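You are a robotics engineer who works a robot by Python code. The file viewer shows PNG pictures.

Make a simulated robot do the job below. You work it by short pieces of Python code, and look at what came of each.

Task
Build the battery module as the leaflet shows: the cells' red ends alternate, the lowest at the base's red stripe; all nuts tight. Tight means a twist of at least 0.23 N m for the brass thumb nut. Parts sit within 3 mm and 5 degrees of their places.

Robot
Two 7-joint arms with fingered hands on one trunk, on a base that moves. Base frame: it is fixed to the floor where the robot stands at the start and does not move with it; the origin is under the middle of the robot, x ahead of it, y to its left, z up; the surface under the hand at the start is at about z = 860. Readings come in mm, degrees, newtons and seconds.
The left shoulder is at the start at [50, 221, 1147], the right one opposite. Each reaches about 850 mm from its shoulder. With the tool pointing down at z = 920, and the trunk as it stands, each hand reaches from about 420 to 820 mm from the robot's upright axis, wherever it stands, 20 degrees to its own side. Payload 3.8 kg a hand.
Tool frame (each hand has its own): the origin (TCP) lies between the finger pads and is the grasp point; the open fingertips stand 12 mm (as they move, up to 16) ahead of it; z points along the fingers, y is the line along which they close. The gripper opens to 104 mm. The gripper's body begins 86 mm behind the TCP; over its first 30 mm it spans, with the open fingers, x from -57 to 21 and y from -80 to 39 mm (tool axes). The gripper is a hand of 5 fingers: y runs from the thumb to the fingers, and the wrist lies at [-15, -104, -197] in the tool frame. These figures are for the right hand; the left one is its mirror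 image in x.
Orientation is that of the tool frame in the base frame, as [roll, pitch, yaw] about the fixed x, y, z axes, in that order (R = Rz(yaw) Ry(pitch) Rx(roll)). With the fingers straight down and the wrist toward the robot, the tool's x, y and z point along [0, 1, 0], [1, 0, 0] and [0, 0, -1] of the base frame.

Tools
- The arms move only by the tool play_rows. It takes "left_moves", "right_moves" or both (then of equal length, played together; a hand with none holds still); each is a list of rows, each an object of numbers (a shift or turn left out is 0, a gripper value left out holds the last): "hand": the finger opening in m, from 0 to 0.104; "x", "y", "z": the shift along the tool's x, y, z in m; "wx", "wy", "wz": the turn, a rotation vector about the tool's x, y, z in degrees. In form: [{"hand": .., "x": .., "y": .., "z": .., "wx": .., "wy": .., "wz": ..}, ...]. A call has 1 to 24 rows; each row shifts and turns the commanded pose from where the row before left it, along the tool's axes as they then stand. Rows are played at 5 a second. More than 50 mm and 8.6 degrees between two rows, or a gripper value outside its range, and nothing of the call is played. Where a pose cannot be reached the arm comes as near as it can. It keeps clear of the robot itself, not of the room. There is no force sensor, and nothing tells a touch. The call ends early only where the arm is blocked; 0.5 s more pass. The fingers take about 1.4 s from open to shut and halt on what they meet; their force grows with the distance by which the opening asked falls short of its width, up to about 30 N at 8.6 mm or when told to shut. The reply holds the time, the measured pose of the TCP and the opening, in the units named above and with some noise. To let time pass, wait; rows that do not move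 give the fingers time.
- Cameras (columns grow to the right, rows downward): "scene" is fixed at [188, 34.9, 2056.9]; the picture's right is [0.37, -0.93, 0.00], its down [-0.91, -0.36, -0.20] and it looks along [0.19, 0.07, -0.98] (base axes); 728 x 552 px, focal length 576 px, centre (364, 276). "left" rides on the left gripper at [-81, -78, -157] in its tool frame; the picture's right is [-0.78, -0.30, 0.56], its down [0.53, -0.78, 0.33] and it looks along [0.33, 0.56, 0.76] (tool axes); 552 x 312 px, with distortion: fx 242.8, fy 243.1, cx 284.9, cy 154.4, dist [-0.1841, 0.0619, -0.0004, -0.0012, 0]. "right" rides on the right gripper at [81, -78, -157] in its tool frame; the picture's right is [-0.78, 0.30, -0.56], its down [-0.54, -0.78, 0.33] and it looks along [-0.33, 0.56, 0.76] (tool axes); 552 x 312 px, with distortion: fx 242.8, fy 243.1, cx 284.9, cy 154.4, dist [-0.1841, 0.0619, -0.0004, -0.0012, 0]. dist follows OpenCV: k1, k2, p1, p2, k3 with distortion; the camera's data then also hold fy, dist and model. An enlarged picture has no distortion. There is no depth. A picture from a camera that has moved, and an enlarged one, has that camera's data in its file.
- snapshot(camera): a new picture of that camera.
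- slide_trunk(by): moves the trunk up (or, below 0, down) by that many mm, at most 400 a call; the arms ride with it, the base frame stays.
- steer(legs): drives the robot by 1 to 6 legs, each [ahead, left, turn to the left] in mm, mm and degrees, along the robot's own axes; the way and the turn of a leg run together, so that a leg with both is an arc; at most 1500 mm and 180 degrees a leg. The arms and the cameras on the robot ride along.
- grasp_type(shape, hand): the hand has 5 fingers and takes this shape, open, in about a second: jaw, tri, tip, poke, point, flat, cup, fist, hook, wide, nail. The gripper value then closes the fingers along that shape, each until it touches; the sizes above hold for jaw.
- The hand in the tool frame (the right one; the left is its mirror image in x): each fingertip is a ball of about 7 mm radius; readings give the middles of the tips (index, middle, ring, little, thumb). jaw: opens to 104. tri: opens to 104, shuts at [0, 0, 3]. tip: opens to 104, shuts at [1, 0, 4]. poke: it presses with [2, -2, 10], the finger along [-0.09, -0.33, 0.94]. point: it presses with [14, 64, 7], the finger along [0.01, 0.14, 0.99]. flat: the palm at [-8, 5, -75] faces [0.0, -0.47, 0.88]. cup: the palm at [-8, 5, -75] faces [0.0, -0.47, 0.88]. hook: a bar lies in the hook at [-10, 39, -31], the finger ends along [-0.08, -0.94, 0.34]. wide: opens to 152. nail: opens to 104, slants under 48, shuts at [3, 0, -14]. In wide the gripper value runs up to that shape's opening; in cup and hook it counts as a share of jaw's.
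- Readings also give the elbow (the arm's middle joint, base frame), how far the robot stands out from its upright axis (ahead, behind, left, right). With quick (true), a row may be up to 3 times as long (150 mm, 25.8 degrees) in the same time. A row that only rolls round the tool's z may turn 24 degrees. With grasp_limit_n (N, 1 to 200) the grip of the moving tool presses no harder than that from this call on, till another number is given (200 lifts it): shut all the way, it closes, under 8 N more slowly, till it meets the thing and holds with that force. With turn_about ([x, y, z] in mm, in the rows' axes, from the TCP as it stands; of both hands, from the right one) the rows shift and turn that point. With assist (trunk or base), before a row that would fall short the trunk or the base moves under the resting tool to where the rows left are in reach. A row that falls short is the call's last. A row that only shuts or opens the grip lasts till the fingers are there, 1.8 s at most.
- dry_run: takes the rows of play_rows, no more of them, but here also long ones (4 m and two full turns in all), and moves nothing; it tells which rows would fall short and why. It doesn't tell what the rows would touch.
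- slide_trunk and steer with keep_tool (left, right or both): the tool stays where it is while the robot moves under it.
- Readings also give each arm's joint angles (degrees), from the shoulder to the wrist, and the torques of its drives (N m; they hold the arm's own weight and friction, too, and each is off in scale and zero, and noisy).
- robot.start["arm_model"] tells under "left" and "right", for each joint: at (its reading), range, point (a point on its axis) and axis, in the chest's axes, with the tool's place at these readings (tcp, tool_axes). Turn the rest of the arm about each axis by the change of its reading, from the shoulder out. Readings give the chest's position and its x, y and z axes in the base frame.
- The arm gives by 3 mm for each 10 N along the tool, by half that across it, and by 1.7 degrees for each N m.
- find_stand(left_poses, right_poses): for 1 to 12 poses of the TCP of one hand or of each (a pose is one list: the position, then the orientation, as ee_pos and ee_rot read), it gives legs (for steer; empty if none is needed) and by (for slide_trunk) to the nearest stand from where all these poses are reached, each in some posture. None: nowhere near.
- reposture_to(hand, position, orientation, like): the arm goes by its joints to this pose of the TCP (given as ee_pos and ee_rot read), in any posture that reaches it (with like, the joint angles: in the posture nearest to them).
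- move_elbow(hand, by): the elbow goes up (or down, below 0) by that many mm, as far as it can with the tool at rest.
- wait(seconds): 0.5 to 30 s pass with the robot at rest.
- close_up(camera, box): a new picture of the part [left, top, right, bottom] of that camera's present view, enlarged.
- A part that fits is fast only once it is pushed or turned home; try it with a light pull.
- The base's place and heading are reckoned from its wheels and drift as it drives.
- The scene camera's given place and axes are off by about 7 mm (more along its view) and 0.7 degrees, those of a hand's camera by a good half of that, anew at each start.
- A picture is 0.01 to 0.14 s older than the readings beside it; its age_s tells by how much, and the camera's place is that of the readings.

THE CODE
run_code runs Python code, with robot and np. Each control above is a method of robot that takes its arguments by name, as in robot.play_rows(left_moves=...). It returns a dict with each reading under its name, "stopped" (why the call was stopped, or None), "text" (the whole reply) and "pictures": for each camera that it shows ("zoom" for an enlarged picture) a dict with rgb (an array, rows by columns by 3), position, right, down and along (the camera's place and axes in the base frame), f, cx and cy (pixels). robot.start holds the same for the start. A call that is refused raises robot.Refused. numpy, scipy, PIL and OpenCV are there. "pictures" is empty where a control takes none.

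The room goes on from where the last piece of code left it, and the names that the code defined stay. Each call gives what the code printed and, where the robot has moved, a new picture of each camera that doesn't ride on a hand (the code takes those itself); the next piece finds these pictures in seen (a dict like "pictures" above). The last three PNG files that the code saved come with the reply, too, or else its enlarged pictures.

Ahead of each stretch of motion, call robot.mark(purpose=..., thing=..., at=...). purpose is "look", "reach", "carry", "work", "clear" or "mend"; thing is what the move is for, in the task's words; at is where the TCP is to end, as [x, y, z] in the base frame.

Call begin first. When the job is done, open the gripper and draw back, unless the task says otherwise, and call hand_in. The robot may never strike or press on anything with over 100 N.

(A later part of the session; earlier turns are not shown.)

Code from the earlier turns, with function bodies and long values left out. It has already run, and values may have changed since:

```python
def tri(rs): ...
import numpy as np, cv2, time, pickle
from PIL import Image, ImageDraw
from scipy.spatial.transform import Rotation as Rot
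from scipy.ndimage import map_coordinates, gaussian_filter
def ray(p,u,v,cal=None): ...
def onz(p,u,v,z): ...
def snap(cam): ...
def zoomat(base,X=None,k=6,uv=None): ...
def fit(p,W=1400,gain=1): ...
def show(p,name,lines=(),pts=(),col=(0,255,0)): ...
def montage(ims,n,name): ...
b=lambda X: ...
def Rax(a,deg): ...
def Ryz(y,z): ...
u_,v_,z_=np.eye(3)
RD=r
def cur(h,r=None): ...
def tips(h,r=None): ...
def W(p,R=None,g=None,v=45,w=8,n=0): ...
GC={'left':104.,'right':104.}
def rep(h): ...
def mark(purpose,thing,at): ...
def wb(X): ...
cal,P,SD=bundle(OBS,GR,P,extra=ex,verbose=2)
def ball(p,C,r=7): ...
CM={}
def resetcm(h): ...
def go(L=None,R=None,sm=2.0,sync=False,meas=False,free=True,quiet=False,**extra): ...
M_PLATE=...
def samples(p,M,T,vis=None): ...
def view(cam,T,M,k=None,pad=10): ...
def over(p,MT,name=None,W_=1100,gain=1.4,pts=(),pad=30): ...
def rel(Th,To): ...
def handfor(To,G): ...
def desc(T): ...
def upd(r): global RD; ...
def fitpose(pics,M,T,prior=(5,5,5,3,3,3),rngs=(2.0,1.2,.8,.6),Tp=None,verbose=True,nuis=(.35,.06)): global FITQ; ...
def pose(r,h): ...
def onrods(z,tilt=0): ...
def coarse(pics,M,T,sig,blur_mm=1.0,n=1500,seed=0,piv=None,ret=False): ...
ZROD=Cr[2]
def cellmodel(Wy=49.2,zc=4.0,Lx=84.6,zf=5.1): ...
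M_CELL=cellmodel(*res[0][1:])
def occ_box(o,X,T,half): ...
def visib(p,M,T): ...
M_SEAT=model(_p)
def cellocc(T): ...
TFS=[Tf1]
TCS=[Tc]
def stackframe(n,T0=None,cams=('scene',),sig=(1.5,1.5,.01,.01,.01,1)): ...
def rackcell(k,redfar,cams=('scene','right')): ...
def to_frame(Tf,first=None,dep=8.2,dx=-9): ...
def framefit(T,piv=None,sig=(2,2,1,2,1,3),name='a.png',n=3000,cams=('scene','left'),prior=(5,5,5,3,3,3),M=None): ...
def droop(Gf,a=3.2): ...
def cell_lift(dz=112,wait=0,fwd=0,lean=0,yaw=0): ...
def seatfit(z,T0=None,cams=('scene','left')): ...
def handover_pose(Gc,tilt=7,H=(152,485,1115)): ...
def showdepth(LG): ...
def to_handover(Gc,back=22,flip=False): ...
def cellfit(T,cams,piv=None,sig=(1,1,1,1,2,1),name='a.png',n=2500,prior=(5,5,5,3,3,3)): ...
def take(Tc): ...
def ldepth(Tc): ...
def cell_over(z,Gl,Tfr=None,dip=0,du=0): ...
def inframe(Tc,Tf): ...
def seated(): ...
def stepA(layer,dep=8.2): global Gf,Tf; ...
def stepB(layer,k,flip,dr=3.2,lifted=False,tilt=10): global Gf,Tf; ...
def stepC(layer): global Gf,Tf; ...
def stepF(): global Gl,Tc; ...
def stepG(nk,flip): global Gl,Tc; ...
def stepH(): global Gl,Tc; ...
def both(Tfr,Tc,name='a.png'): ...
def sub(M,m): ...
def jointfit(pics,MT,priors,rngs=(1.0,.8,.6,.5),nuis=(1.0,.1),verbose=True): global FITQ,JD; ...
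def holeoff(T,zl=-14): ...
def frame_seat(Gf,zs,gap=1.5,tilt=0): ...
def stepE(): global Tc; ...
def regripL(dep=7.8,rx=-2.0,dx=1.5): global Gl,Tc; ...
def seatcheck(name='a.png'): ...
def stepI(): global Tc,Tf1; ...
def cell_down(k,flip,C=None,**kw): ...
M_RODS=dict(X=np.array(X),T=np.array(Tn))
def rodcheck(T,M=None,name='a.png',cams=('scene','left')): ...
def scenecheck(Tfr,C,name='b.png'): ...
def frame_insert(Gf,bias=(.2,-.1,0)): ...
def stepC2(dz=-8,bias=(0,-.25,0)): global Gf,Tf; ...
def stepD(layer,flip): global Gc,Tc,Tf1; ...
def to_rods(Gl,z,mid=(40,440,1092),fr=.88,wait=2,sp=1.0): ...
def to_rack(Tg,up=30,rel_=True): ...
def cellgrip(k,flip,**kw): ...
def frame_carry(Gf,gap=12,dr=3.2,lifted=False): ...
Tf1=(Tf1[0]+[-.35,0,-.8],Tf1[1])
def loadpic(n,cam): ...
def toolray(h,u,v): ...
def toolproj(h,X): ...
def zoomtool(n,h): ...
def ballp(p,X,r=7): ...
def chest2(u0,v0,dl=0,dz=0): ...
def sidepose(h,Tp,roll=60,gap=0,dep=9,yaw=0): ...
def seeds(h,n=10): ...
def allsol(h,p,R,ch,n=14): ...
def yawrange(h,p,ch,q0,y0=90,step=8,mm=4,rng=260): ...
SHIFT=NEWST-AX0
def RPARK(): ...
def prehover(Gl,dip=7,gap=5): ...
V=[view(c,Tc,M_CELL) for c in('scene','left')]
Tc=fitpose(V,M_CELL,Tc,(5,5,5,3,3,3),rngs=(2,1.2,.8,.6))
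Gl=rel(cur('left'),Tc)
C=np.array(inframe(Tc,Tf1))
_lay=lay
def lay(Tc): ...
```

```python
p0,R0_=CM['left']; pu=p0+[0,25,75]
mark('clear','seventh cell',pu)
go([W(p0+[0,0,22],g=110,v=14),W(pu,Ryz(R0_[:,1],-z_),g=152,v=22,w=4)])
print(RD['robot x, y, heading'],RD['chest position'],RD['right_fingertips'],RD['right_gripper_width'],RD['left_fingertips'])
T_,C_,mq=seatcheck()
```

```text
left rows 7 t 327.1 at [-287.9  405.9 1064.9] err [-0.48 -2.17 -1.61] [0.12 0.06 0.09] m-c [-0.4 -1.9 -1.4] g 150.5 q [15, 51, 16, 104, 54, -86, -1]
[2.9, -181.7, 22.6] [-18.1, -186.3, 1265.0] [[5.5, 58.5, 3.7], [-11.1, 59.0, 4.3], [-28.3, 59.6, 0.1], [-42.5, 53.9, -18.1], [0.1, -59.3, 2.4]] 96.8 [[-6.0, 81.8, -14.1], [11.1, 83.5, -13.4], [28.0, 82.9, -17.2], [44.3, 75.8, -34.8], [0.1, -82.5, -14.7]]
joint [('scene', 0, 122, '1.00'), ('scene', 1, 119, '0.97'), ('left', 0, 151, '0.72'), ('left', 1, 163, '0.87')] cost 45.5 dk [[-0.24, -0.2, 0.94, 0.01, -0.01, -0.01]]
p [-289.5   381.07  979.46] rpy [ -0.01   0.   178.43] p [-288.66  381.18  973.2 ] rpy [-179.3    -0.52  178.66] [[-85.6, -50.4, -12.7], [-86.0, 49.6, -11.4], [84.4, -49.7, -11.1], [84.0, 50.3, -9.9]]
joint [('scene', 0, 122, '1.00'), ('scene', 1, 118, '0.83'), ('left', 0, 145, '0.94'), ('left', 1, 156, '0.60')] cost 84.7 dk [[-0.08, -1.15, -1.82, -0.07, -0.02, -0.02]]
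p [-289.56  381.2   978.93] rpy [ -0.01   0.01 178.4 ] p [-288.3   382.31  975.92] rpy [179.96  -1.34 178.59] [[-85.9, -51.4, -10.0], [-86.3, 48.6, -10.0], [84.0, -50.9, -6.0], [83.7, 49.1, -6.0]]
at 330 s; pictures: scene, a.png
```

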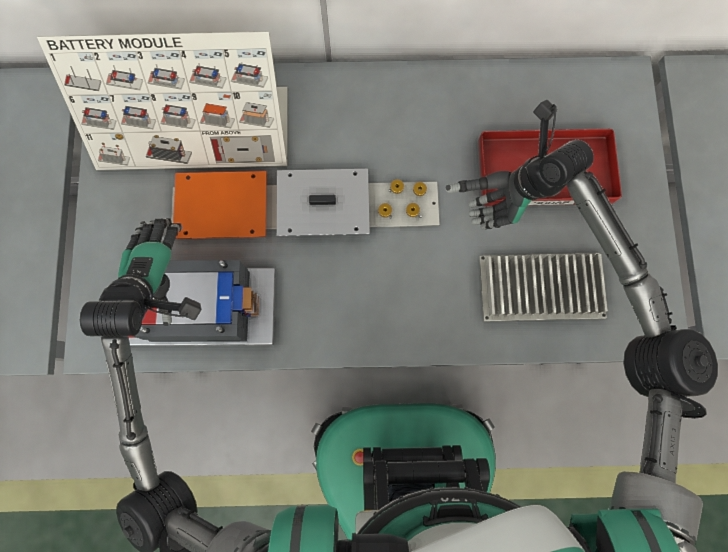

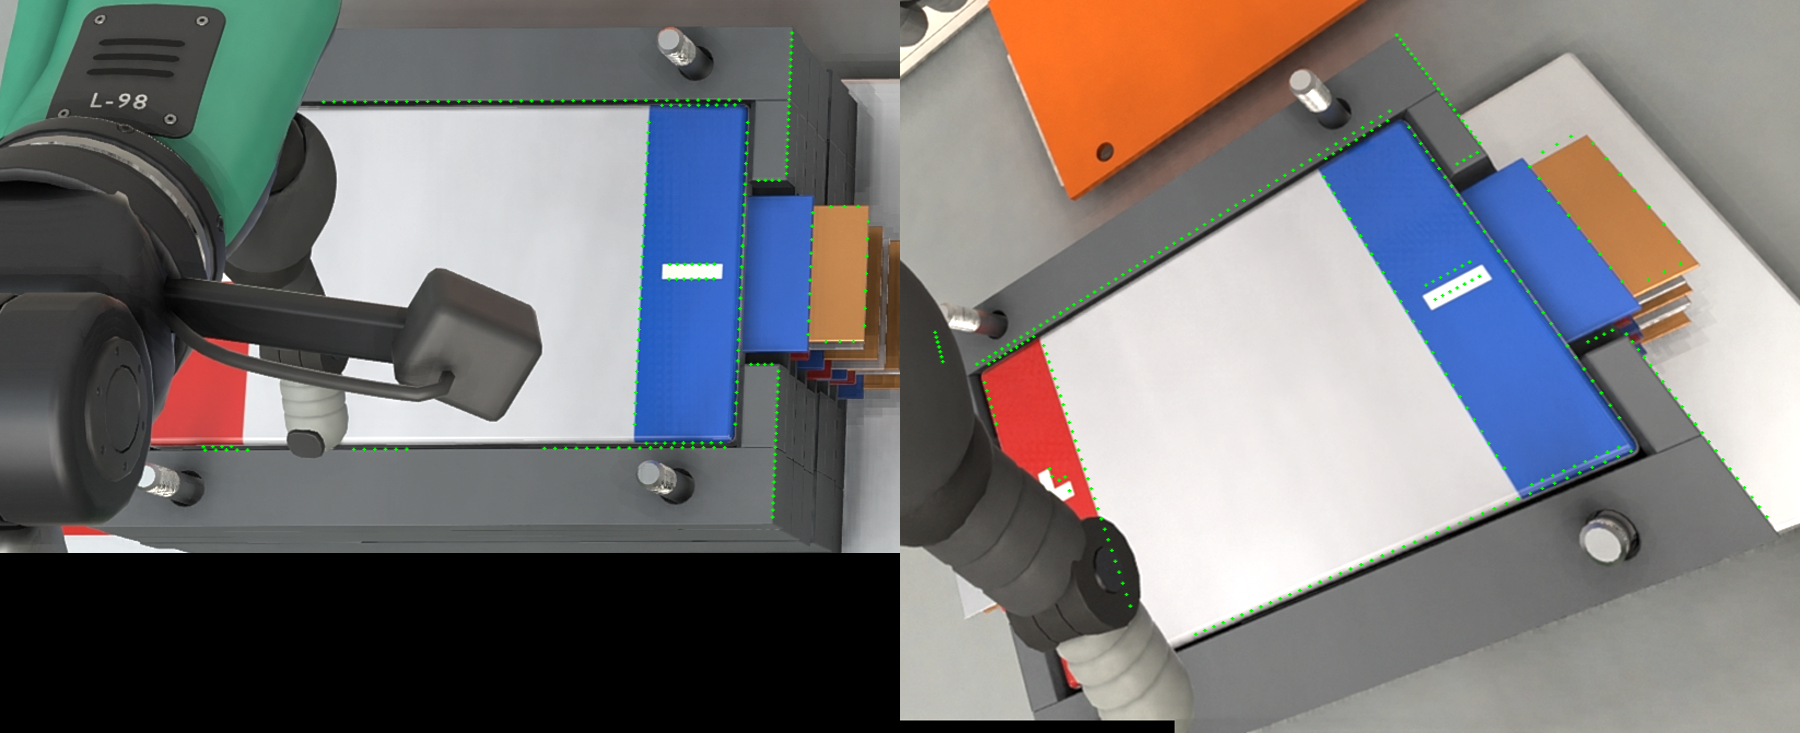

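```python
def rd(): r=robot.snapshot(camera='scene'); return r
r1=rd(); time.sleep(1); r2=rd(); print([k for k in r1], r1.get('t'), r2.get('t'))
a=r1['pictures']['scene']['rgb'].astype(float); c=r2['pictures']['scene']['rgb'].astype(float); d=gaussian_filter(np.abs(a-c).mean(2),1.5); print(d.max(),np.unravel_index(d.argmax(),d.shape),np.median(d))
for i in range(4):
    s=snap('left'); s2=snap('right'); print(b(np.array(s['position'])).round(2),b(np.array(s2['position'])).round(2))
def shiftpic(p,d):
    q=dict(p); q['position']=np.array(p['position'],float)+wb(d); return q
def register(p,MT,rng=3.,step=.5,blur=.5):
    # shift of a hand camera (bench mm) that best lays known models on its picture
    best=None; M=dict(X=np.vstack([T[0]+M_['X']@T[1].T for M_,T in MT]),T=np.vstack([M_['T']@T[1].T for M_,T in MT])); T0=(np.zeros(3),np.eye(3)); vis=np.concatenate([visib(p,M_,T) for M_,T in MT])
    uv,nn,mm,ok=samples(p,M,T0); s=max(.8,blur/np.median(mm)); g=np.stack([cv2.GaussianBlur(np.log(p['rgb'][...,c].astype(np.float32)+15),(0,0),s) for c in range(3)],-1); gy,gx=np.gradient(g,axis=(0,1))
    out=[]
    for dx in np.arange(-rng,rng+.01,step):
        for dy in np.arange(-rng,rng+.01,step):
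            for dz in(-1.5,-.75,0,.75,1.5):
                uv,nn,mm,ok=samples(p,M,(np.array([dx,dy,dz]),np.eye(3)),vis); u=np.round(uv[ok]).astype(int)
                v=np.linalg.norm(gx[u[:,1],u[:,0]]*nn[ok,:1]+gy[u[:,1],u[:,0]]*nn[ok,1:],axis=1)*s; out.append((np.sqrt(np.minimum(v,.12)).sum(),dx,dy,dz))
    o=max(out); return -np.array(o[1:])
Ms=dict(X=np.vstack([M_SEAT['X'],M_SEAT['X']*[1.3,1,1]])); V=[view(c,Tf1,Ms) for c in('scene','left')]
T0=(np.array([-289.55,381.15,978.9]),Rax(z_,178.42)); d=register(V[1],[(M_RODS,onrods(ZROD)),(M_SEAT,T0)]); print('shift',d); V[1]=shiftpic(V[1],d)
C0=cell_over(972.6,Gl,Tfr=T0); C0=coarse(V,M_CELL,C0,(1,1,1,.3,.3,.5),n=1500)
R_,T,C=jointfit(V,[(M_RODS,onrods(ZROD)),(M_SEAT,T0),(M_CELL,C0)],[(.05,.05,.05,.01,.01,.02),(3,3,2,.02,.02,2),(3,3,3,2,2,2)],rngs=(.8,.6,.5,.4),nuis=(.7,.08)); print(desc(T),desc(C),inframe(C,T))
montage([over(v,[(M_RODS,R_),(M_SEAT,T),(M_CELL,C)],W_=900) for v in V],2,'a.png')
```

```text
['stopped', 'text', 'taken', 'pictures'] None None
3.8311388659986854 (np.int64(313), np.int64(102)) 0.8054833370413239
[-210.51  324.06 1220.9 ] [ 330.17  610.54 1219.2 ]
[-210.51  324.06 1220.9 ] [ 330.17  610.54 1219.2 ]
[-210.51  324.06 1220.9 ] [ 330.17  610.54 1219.2 ]
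[-210.51  324.06 1220.9 ] [ 330.17  610.54 1219.3 ]
shift [ 0.5   2.5  -0.75]
joint [('scene', 0, 48, '0.94'), ('scene', 1, 219, '1.00'), ('scene', 2, 119, '1.00'), ('left', 0, 72, '0.89'), ('left', 1, 237, '0.95'), ('left', 2, 162, '0.93')] cost 61.8 dk [[-0.1, 0.39, -1.01, -0.02, -0.03, -0.0]]
p [-289.26  380.88  980.29] rpy [  0.    0.  178.4] p [-288.36  381.16  974.4 ] rpy [-179.75   -0.45  178.54] [[-85.7, -50.5, -11.8], [-86.0, 49.5, -11.3], [84.3, -50.1, -10.4], [84.0, 49.9, -10.0]]
at 338 s; pictures: a.png
```

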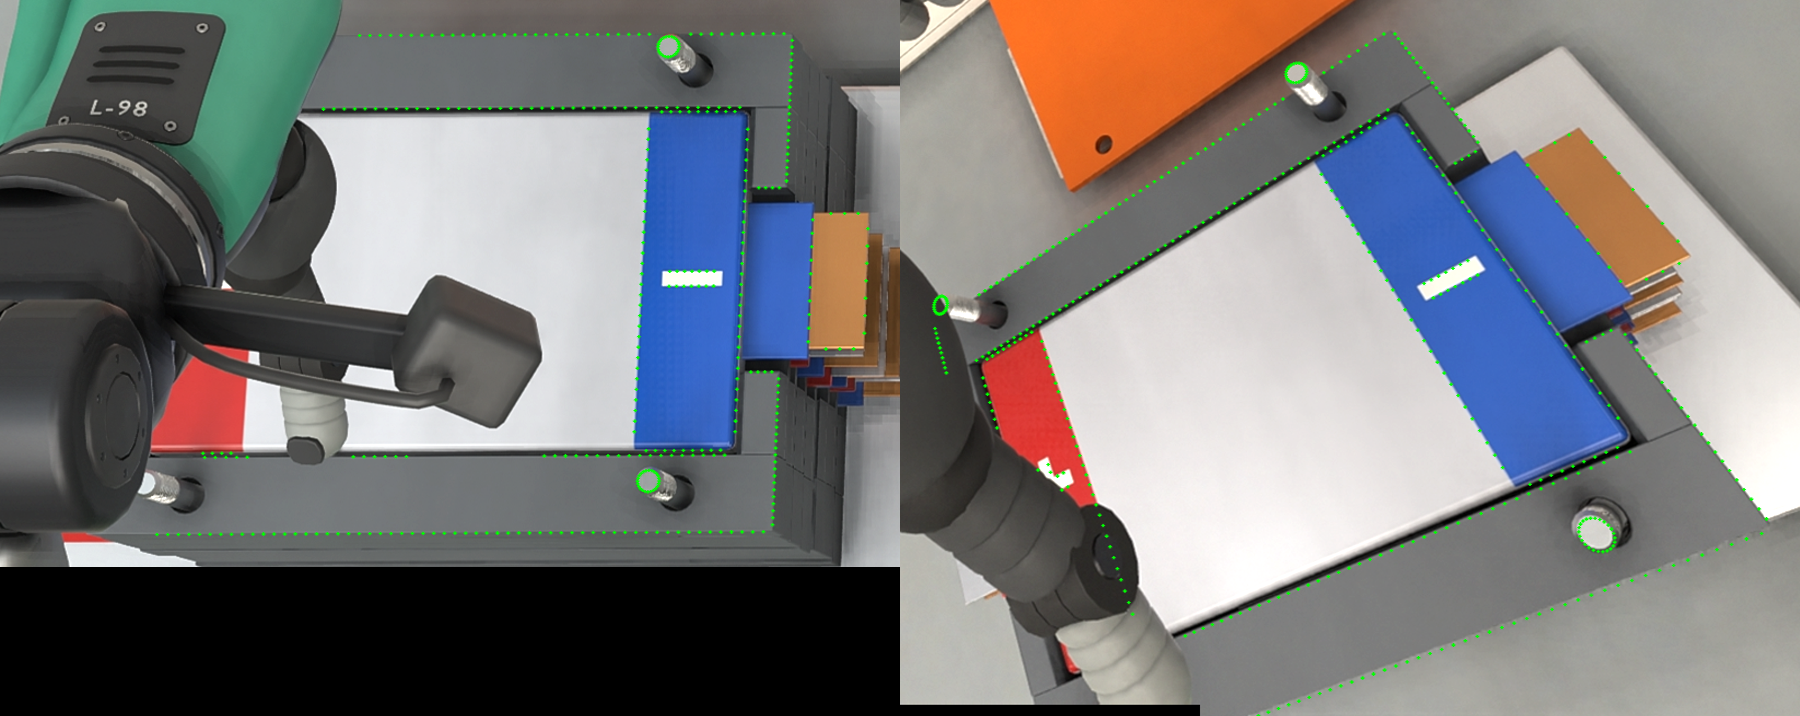

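```python
TCS.append(C); Tf1=T; TFS[-1]=T
pr_=cur('right')[0]+SHIFT
mark('reach','orange plate',pr_)
r=upd(robot.grasp_type(shape='wide',hand='right')); GC['right']=152; print(r['t'],r['right_fingertips'],r['right_gripper_width'])
r=upd(robot.steer(legs=[[50,429,0]],keep_tool='left')); print(r['stopped'],r['t'],r['robot x, y, heading'],r['chest position']); rep('left'); rep('right')
resetcm('left'); resetcm('right')
montage([fit(snap(c),950,1.2)['rgb'] for c in('left','right')],2,'a.png')
```

```text
338.7 [[6.9, 81.6, -14.5], [-10.6, 82.0, -13.4], [-27.8, 80.1, -13.0], [-44.7, 73.4, -33.1], [-0.9, -83.0, -14.5]] 150.2
None 347.8 [-124.6, 228.1, 23.2] [-138.0, 223.0, 1265.4]
left p [-285.39  405.   1065.5 ] y [0.0346, 0.9994, 0.003] z [-0.0002, 0.003, -1.0] g 151.1 q [41.6, 15.0, -43.6, 123.1, 14.3, -112.7, 48.5]
right p [-198.13  579.6  1074.92] y [0.4969, -0.005, -0.8678] z [-0.8678, 0.0039, -0.4969] g 151.8 q [79.0, 25.4, -64.5, 60.5, 89.4, -88.5, 122.4]
at 348 s; pictures: scene, a.png
```

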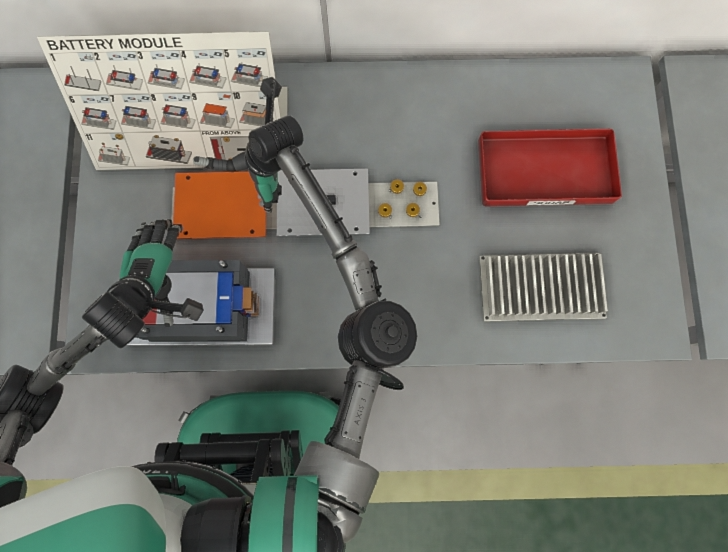

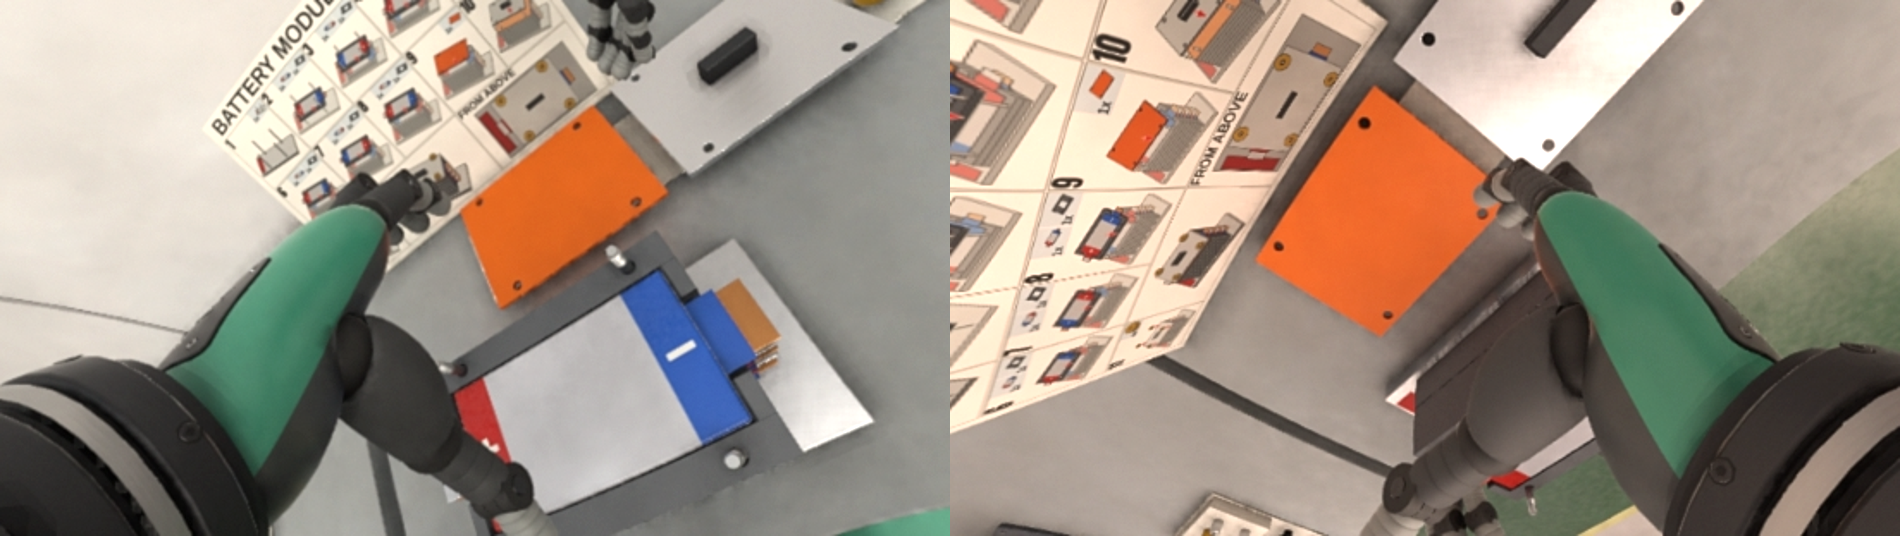

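```python
print({k:np.shape(v) for k,v in M_PLATE.items() if k!='parts'}, np.abs(M_PLATE['X']).max(0))
def platepose(pre):
    X=np.array([b(P[pre+'_'+k]) for k in('bl','br','tl','tr')]); d=(X[1]-X[0]+X[3]-X[2]); return X.mean(0),Rax(z_,np.degrees(np.arctan2(d[1],d[0])))
TO=platepose('or'); TE=platepose('ep'); print(desc(TO),desc(TE))
Vs=view('scene',TO,M_PLATE); TOs=fitpose([Vs],M_PLATE,TO,prior=(2,2,.01,.01,.01,1),rngs=(1,.6)); print(desc(TOs))
def camreg(cam,MT,k=3,rng=5,name=None):
    Mall=dict(X=np.vstack([T[0]+M_['X']@T[1].T for M_,T in MT])); v=view(cam,(np.zeros(3),np.eye(3)),Mall,k=k)
    d=register(v,MT,rng=rng,step=.7,blur=.7); v2=shiftpic(v,d)
    jointfit([v2],MT,[(.01,.01,.01,.002,.002,.002)]*len(MT),rngs=(1.2,.8,.6,.5),nuis=(2,.5)); dk=JD[2][0]; c0=MT[0][1][0]
    Rk=Rot.from_rotvec(np.radians(dk[3:])).as_matrix()
    corr=lambda X:c0+Rk.T@(X+d-c0-dk[:3])   # read position -> true position
    h=cur(cam)[0]; print(cam,'hand at',h.round(1),'true-read',(corr(h)-h).round(2),'at object',(corr(c0)-c0).round(2),'rot',(-dk[3:]).round(2))
    if name: over(shiftpic(v2,-dk[:3]),MT,name)
    return corr,Rk.T,v
cl,Rl_,vl=camreg('left',[(M_SEAT,Tf1),(M_RODS,onrods(ZROD)),(M_PLATE,TO),(M_PLATE,TE)],name='a.png')
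cr,Rr_,vr=camreg('right',[(M_PLATE,TO),(M_PLATE,TE)],name='b.png')
```

```text
{'X': (248, 3), 'T': (248, 3)} [98. 73.  0.]
p [-253.31  598.42  885.58] rpy [ 0.    0.   -0.57] p [-33.18 596.23 888.48] rpy [ 0.    0.   -0.55]
fit [('scene', 164, 'in 0.99')] sd [0.03 0.03 0.01 0.01 0.01 0.02] dk []
p [-253.25  598.43  885.58] rpy [ 0.   -0.   -0.59]
joint [('left', 0, 234, '0.97'), ('left', 1, 72, '0.79'), ('left', 2, 248, '1.00'), ('left', 3, 171, '0.98')] cost 59.4 dk [[0.28, 0.23, -0.22, 0.03, -0.02, -0.04]]
left hand at [-285.4  405.  1065.5] true-read [-0.16  0.61  0.21] at object [-0.18  0.57  0.22] rot [-0.03  0.02  0.04]
joint [('right', 0, 216, '1.00'), ('right', 1, 157, '0.94')] cost 21.3 dk [[0.01, 0.9, 1.27, -0.24, 0.07, 0.0]]
right hand at [-198.1  579.6 1074.9] true-read [ 2.67  1.91 -2.02] at object [ 2.89  2.71 -2.  ] rot [ 0.24 -0.07 -0.  ]
at 348 s; pictures: a.png, b.png
```

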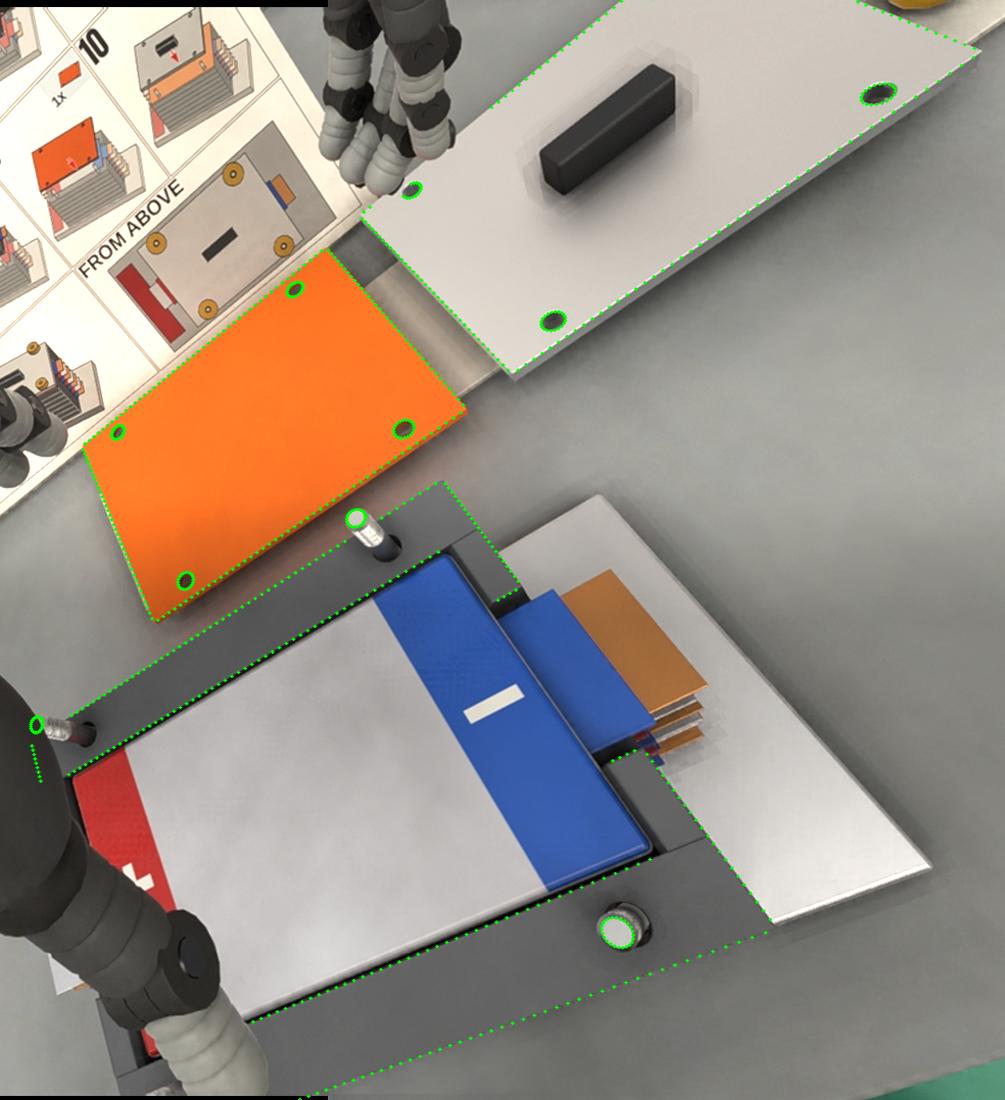

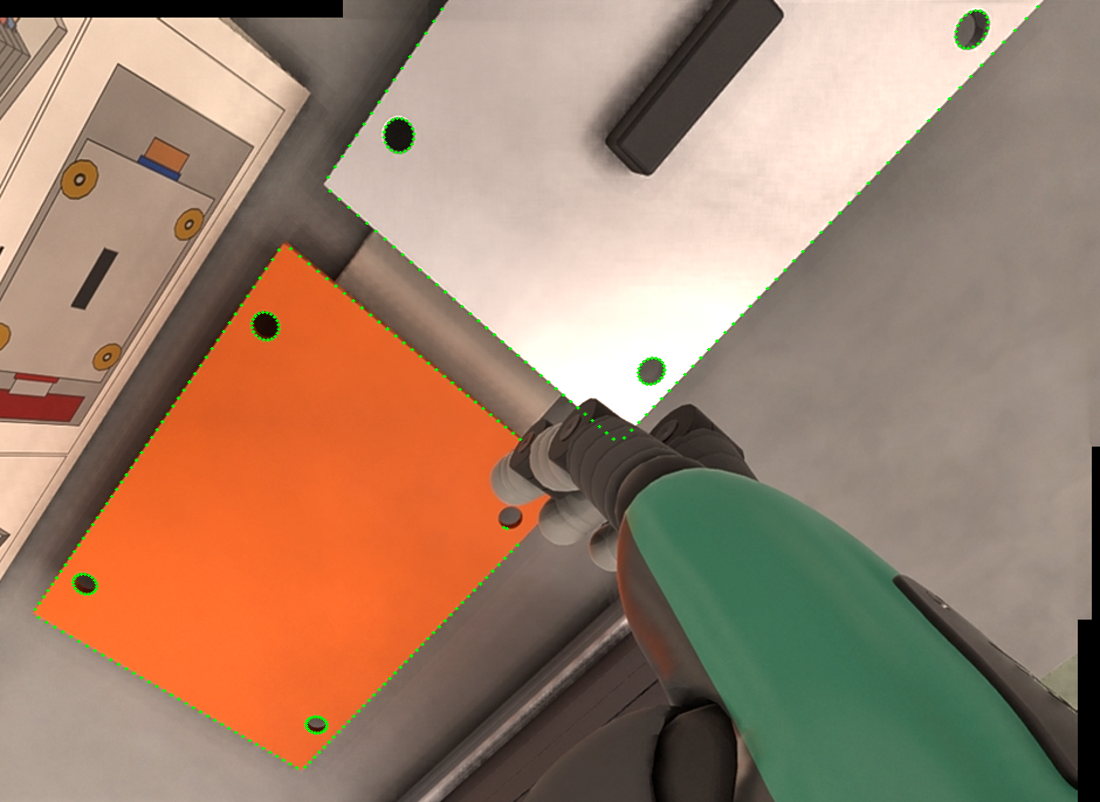

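```python
sl=snap('left'); sr=snap('right'); ss=snap('scene'); Tt=wb(tips('right'))
z1=zoomat(sr,Tt[0]+wb([8,0,14]),k=6); z2=zoomat(sl,Tt[1]+wb([0,0,18]),k=6); z3=zoomat(sl,wb([-143,527,884]),k=8); z4=zoomat(sl,wb([-33,596,900]),k=6)
F=[fit(z,950,1.7 if i<2 else 1.2) for i,z in enumerate((z1,z2,z3,z4))]
montage([show(F[0],None,[ball(F[0],t) for t in Tt[:3]]),show(F[1],None,[ball(F[1],t) for t in Tt[:3]]),F[2]['rgb'],F[3]['rgb']],2,'a.png'); print(F[0]['rgb'].shape)
Image.fromarray(fit(sl,1500)['rgb']).save('b.png')
```

```text
(542, 950, 3)
at 348 s; pictures: a.png, b.png
```

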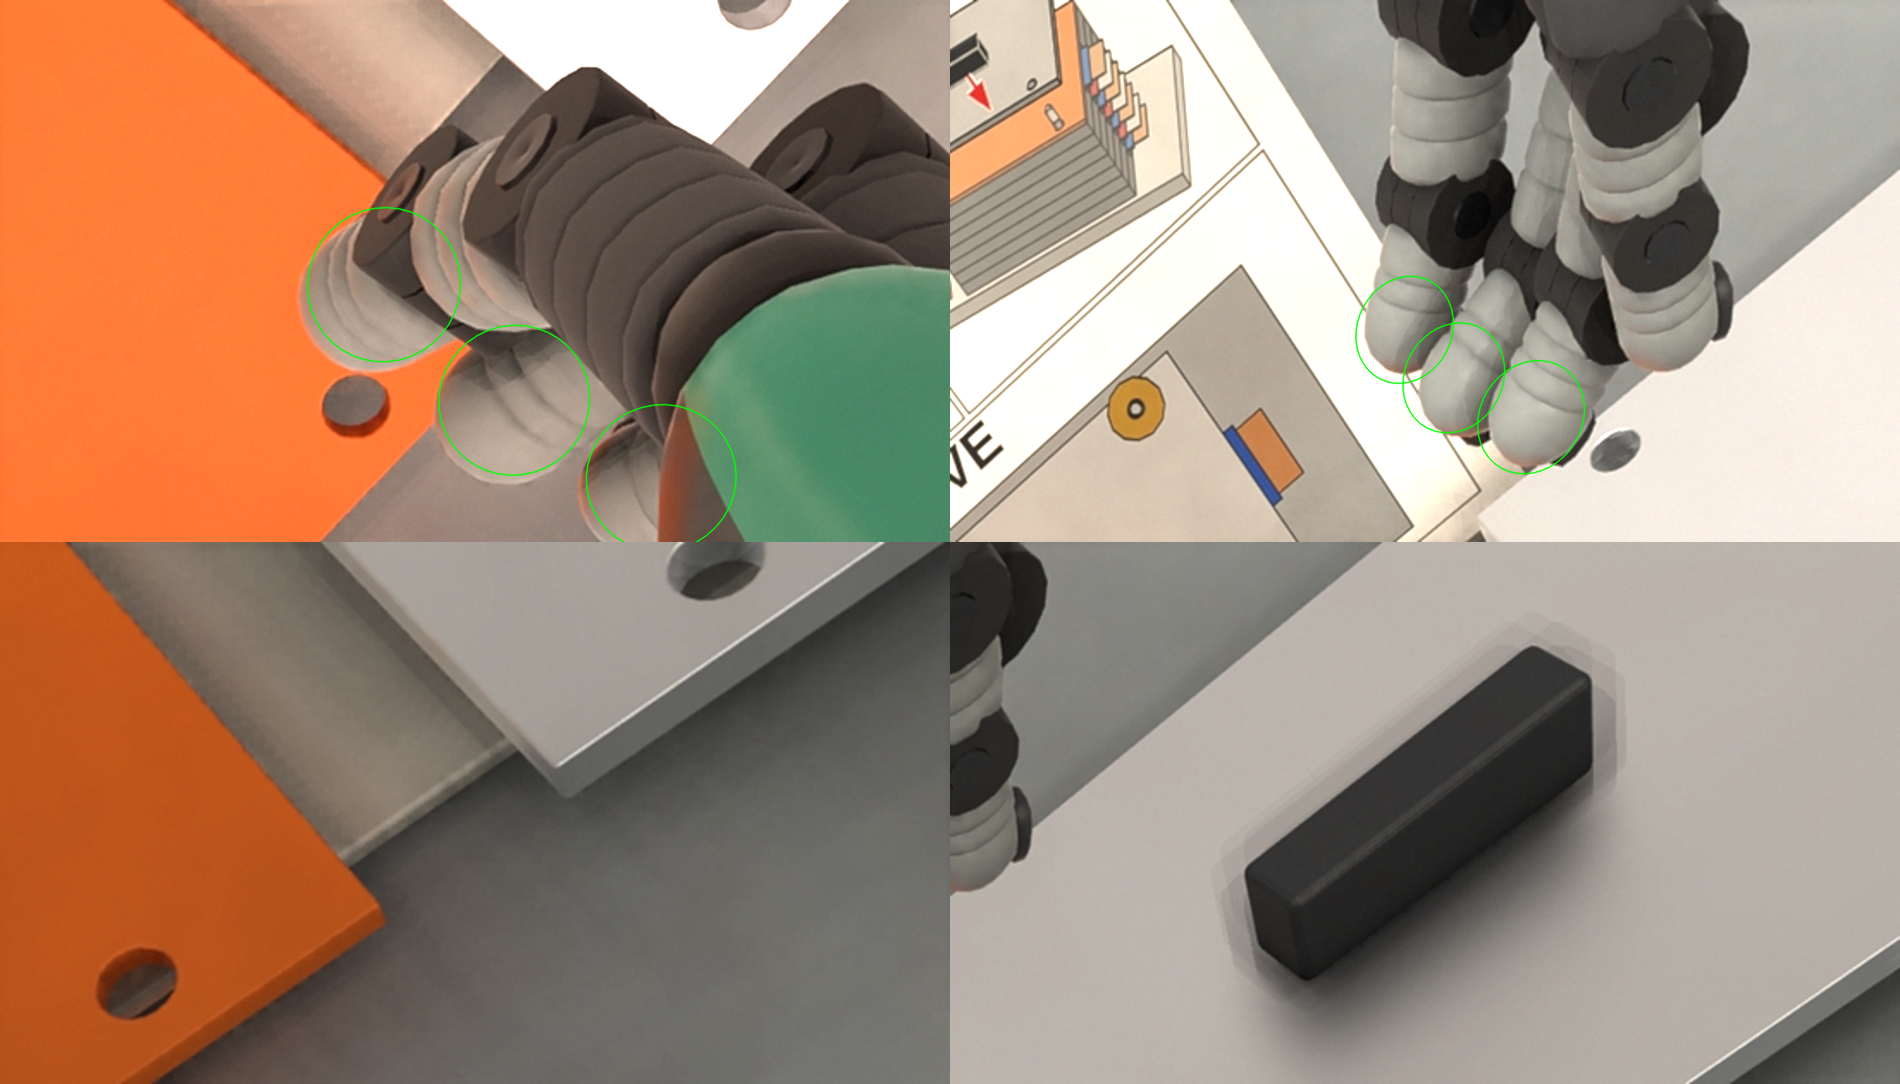

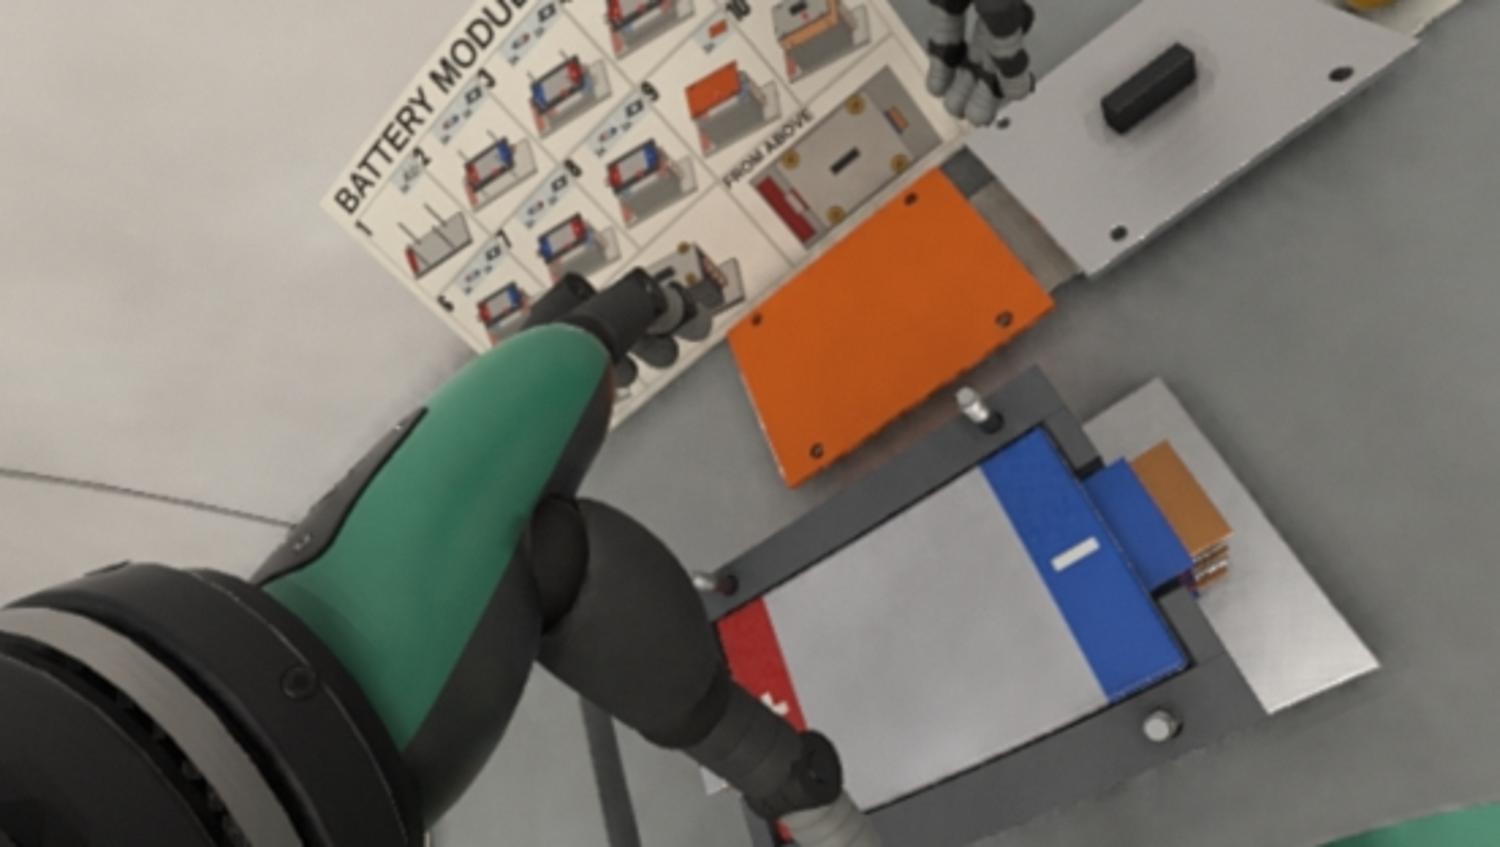

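```python
ph,Rh=pose(RD,'right')
def ontoolx(p,u,v,x,h='right'):
    ph,Rh=pose(RD,h); o,d=ray(p,u,v); o=Rh.T@(o-ph); d=Rh.T@d; return o+d*(x-o[0])/d[0]
print('DIP',ontoolx(F[0],400,192,13.5).round(1),'PIP',ontoolx(F[0],526,151,14.5).round(1),'mPIP',ontoolx(F[0],808,158,-2.5).round(1),'tip',ontoolx(F[0],378,293,6).round(1),RD['right_fingertips'])
def vert(p,top,bot,z):
    A=onz(p,*top,z); o,d=ray(p,*bot); t=np.linalg.lstsq(np.c_[d,[0,0,1.]],A-o,rcond=None)[0]; return b(A).round(1),round(t[1],2)
print('orange',vert(F[2],(379,362),(386,378),885.6),'end',vert(F[2],(556,225),(569,255),888.5))
for t,bt in(((1298,908),(1308,980)),((1592,679),(1592,768)),((1246,872),(1258,946))):
    A,hh=vert(F[3],(bt[0]-950,bt[1]-542),(t[0]-950,t[1]-542),888.5); print('handle',A,-hh)
Fl=fit(sl,1500)
for nm,ul,us in(('leaf TL',(321,206),(37.5,37.5)),('leaf BR',(985,126),(287.5,165.5))):
    print(nm,b(tri([ray(Fl,*ul),ray(ss,*us)])[0]).round(0))
print('bar edge',[b(onz(F[2],430,262,z)).round(1).tolist() for z in(862,866,870)])
z=zoomat(ss,wb([215,560,866]),k=10); z2=zoomat(ss,wb([-143,548,866]),k=10); montage([fit(z,900)['rgb'],fit(z2,900)['rgb']],2,'a.png'); Fz=fit(z,900); Fz2=fit(z2,900)
```

```text
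DIP [ 13.5  80.7 -25.8] PIP [ 14.5  69.6 -46. ] mPIP [ -2.5  75.2 -58.3] tip [  6.   82.7 -13.5] [[6.0, 83.5, -14.0], [-10.8, 82.0, -14.3], [-27.4, 83.4, -17.0], [-45.1, 77.5, -37.4], [0.5, -83.6, -14.9]]
orange (array([-155.8,  523.7,  885.6]), np.float64(4.22)) end (array([-131.4,  523.6,  888.5]), np.float64(7.5))
handle [-59.6 589.5 888.5] 19.06
handle [ -5.  588.7 888.5] 20.07
handle [-60.  603.8 888.5] 19.61
leaf TL [-531.  844. 1122.]
leaf BR [-109.  687.  872.]
bar edge [[-139.9, 545.8, 862.0], [-140.5, 543.3, 866.0], [-141.2, 540.9, 870.0]]
at 348 s; pictures: a.png
```

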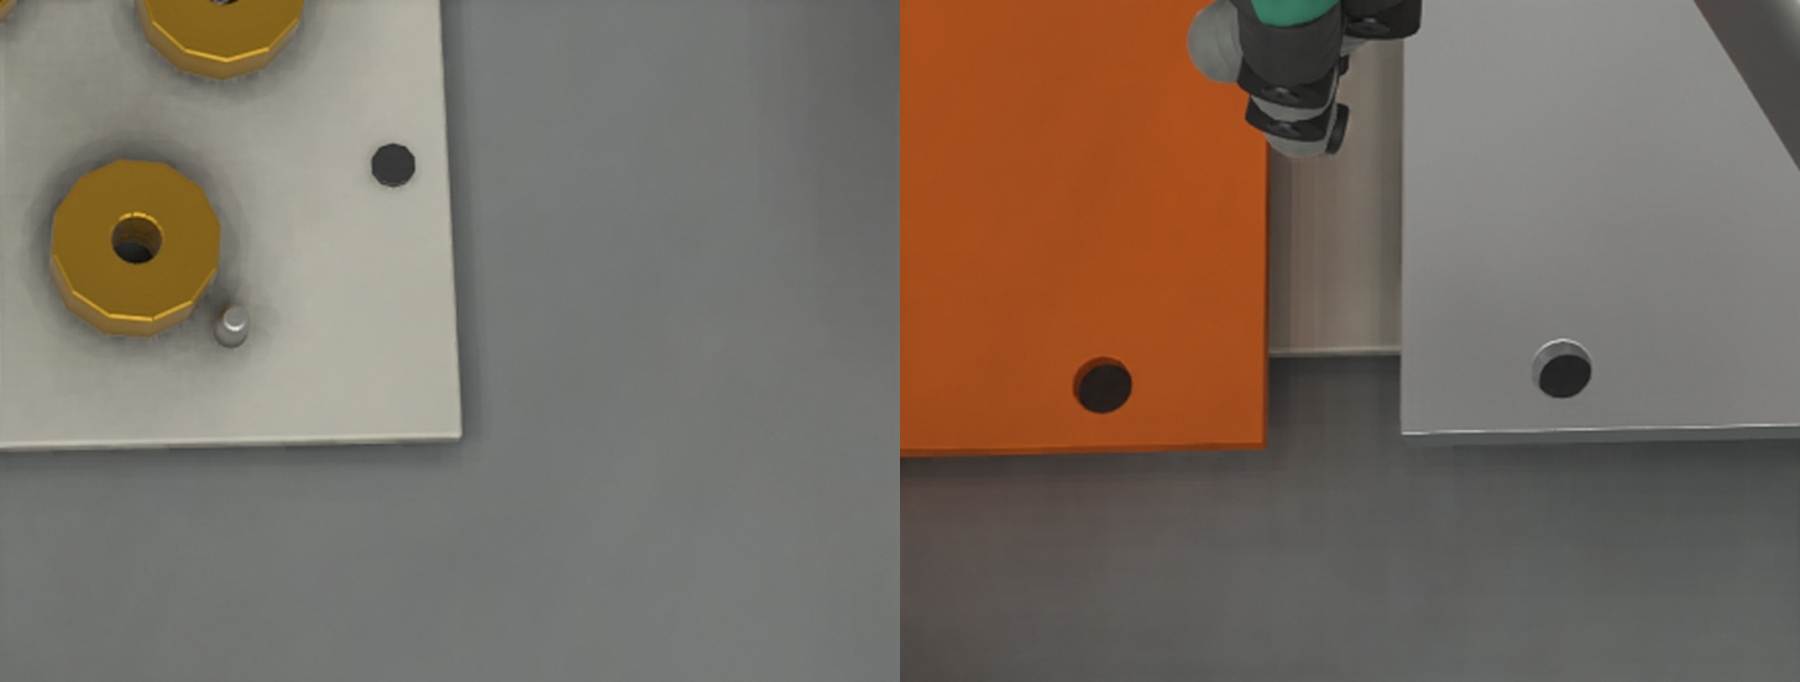

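```python
for h in('right','left'):
    r=upd(robot.grasp_type(shape='flat',hand=h)); print(h,r['t'],r[h+'_fingertips'],r[h+'_gripper_width'],r[h+'_shape']); GC[h]=104
sl=snap('left'); sr=snap('right'); Tt=wb(tips('right'))
z1=zoomat(sr,Tt[0]+wb([8,0,24]),k=3.5); z2=zoomat(sl,Tt[1]+wb([0,0,25]),k=4)
F=[fit(z,950,1.6) for z in(z1,z2)]
montage([show(f,None,[ball(f,t) for t in Tt]) for f in F]+[fit(sr,950)['rgb'],fit(sl,950)['rgb']],2,'a.png')
```

```text
right 348.7 [[11.6, 95.8, -23.7], [-10.8, 104.4, -17.3], [-32.3, 95.3, -21.9], [-53.0, 75.8, -36.7], [52.8, 50.0, -46.8]] 96.2 flat
left 349.6 [[-11.1, 96.5, -25.3], [11.7, 106.1, -19.1], [31.1, 95.1, -22.0], [54.4, 76.1, -36.9], [-53.5, 50.2, -45.7]] 95.8 flat
at 350 s; pictures: scene, a.png
```

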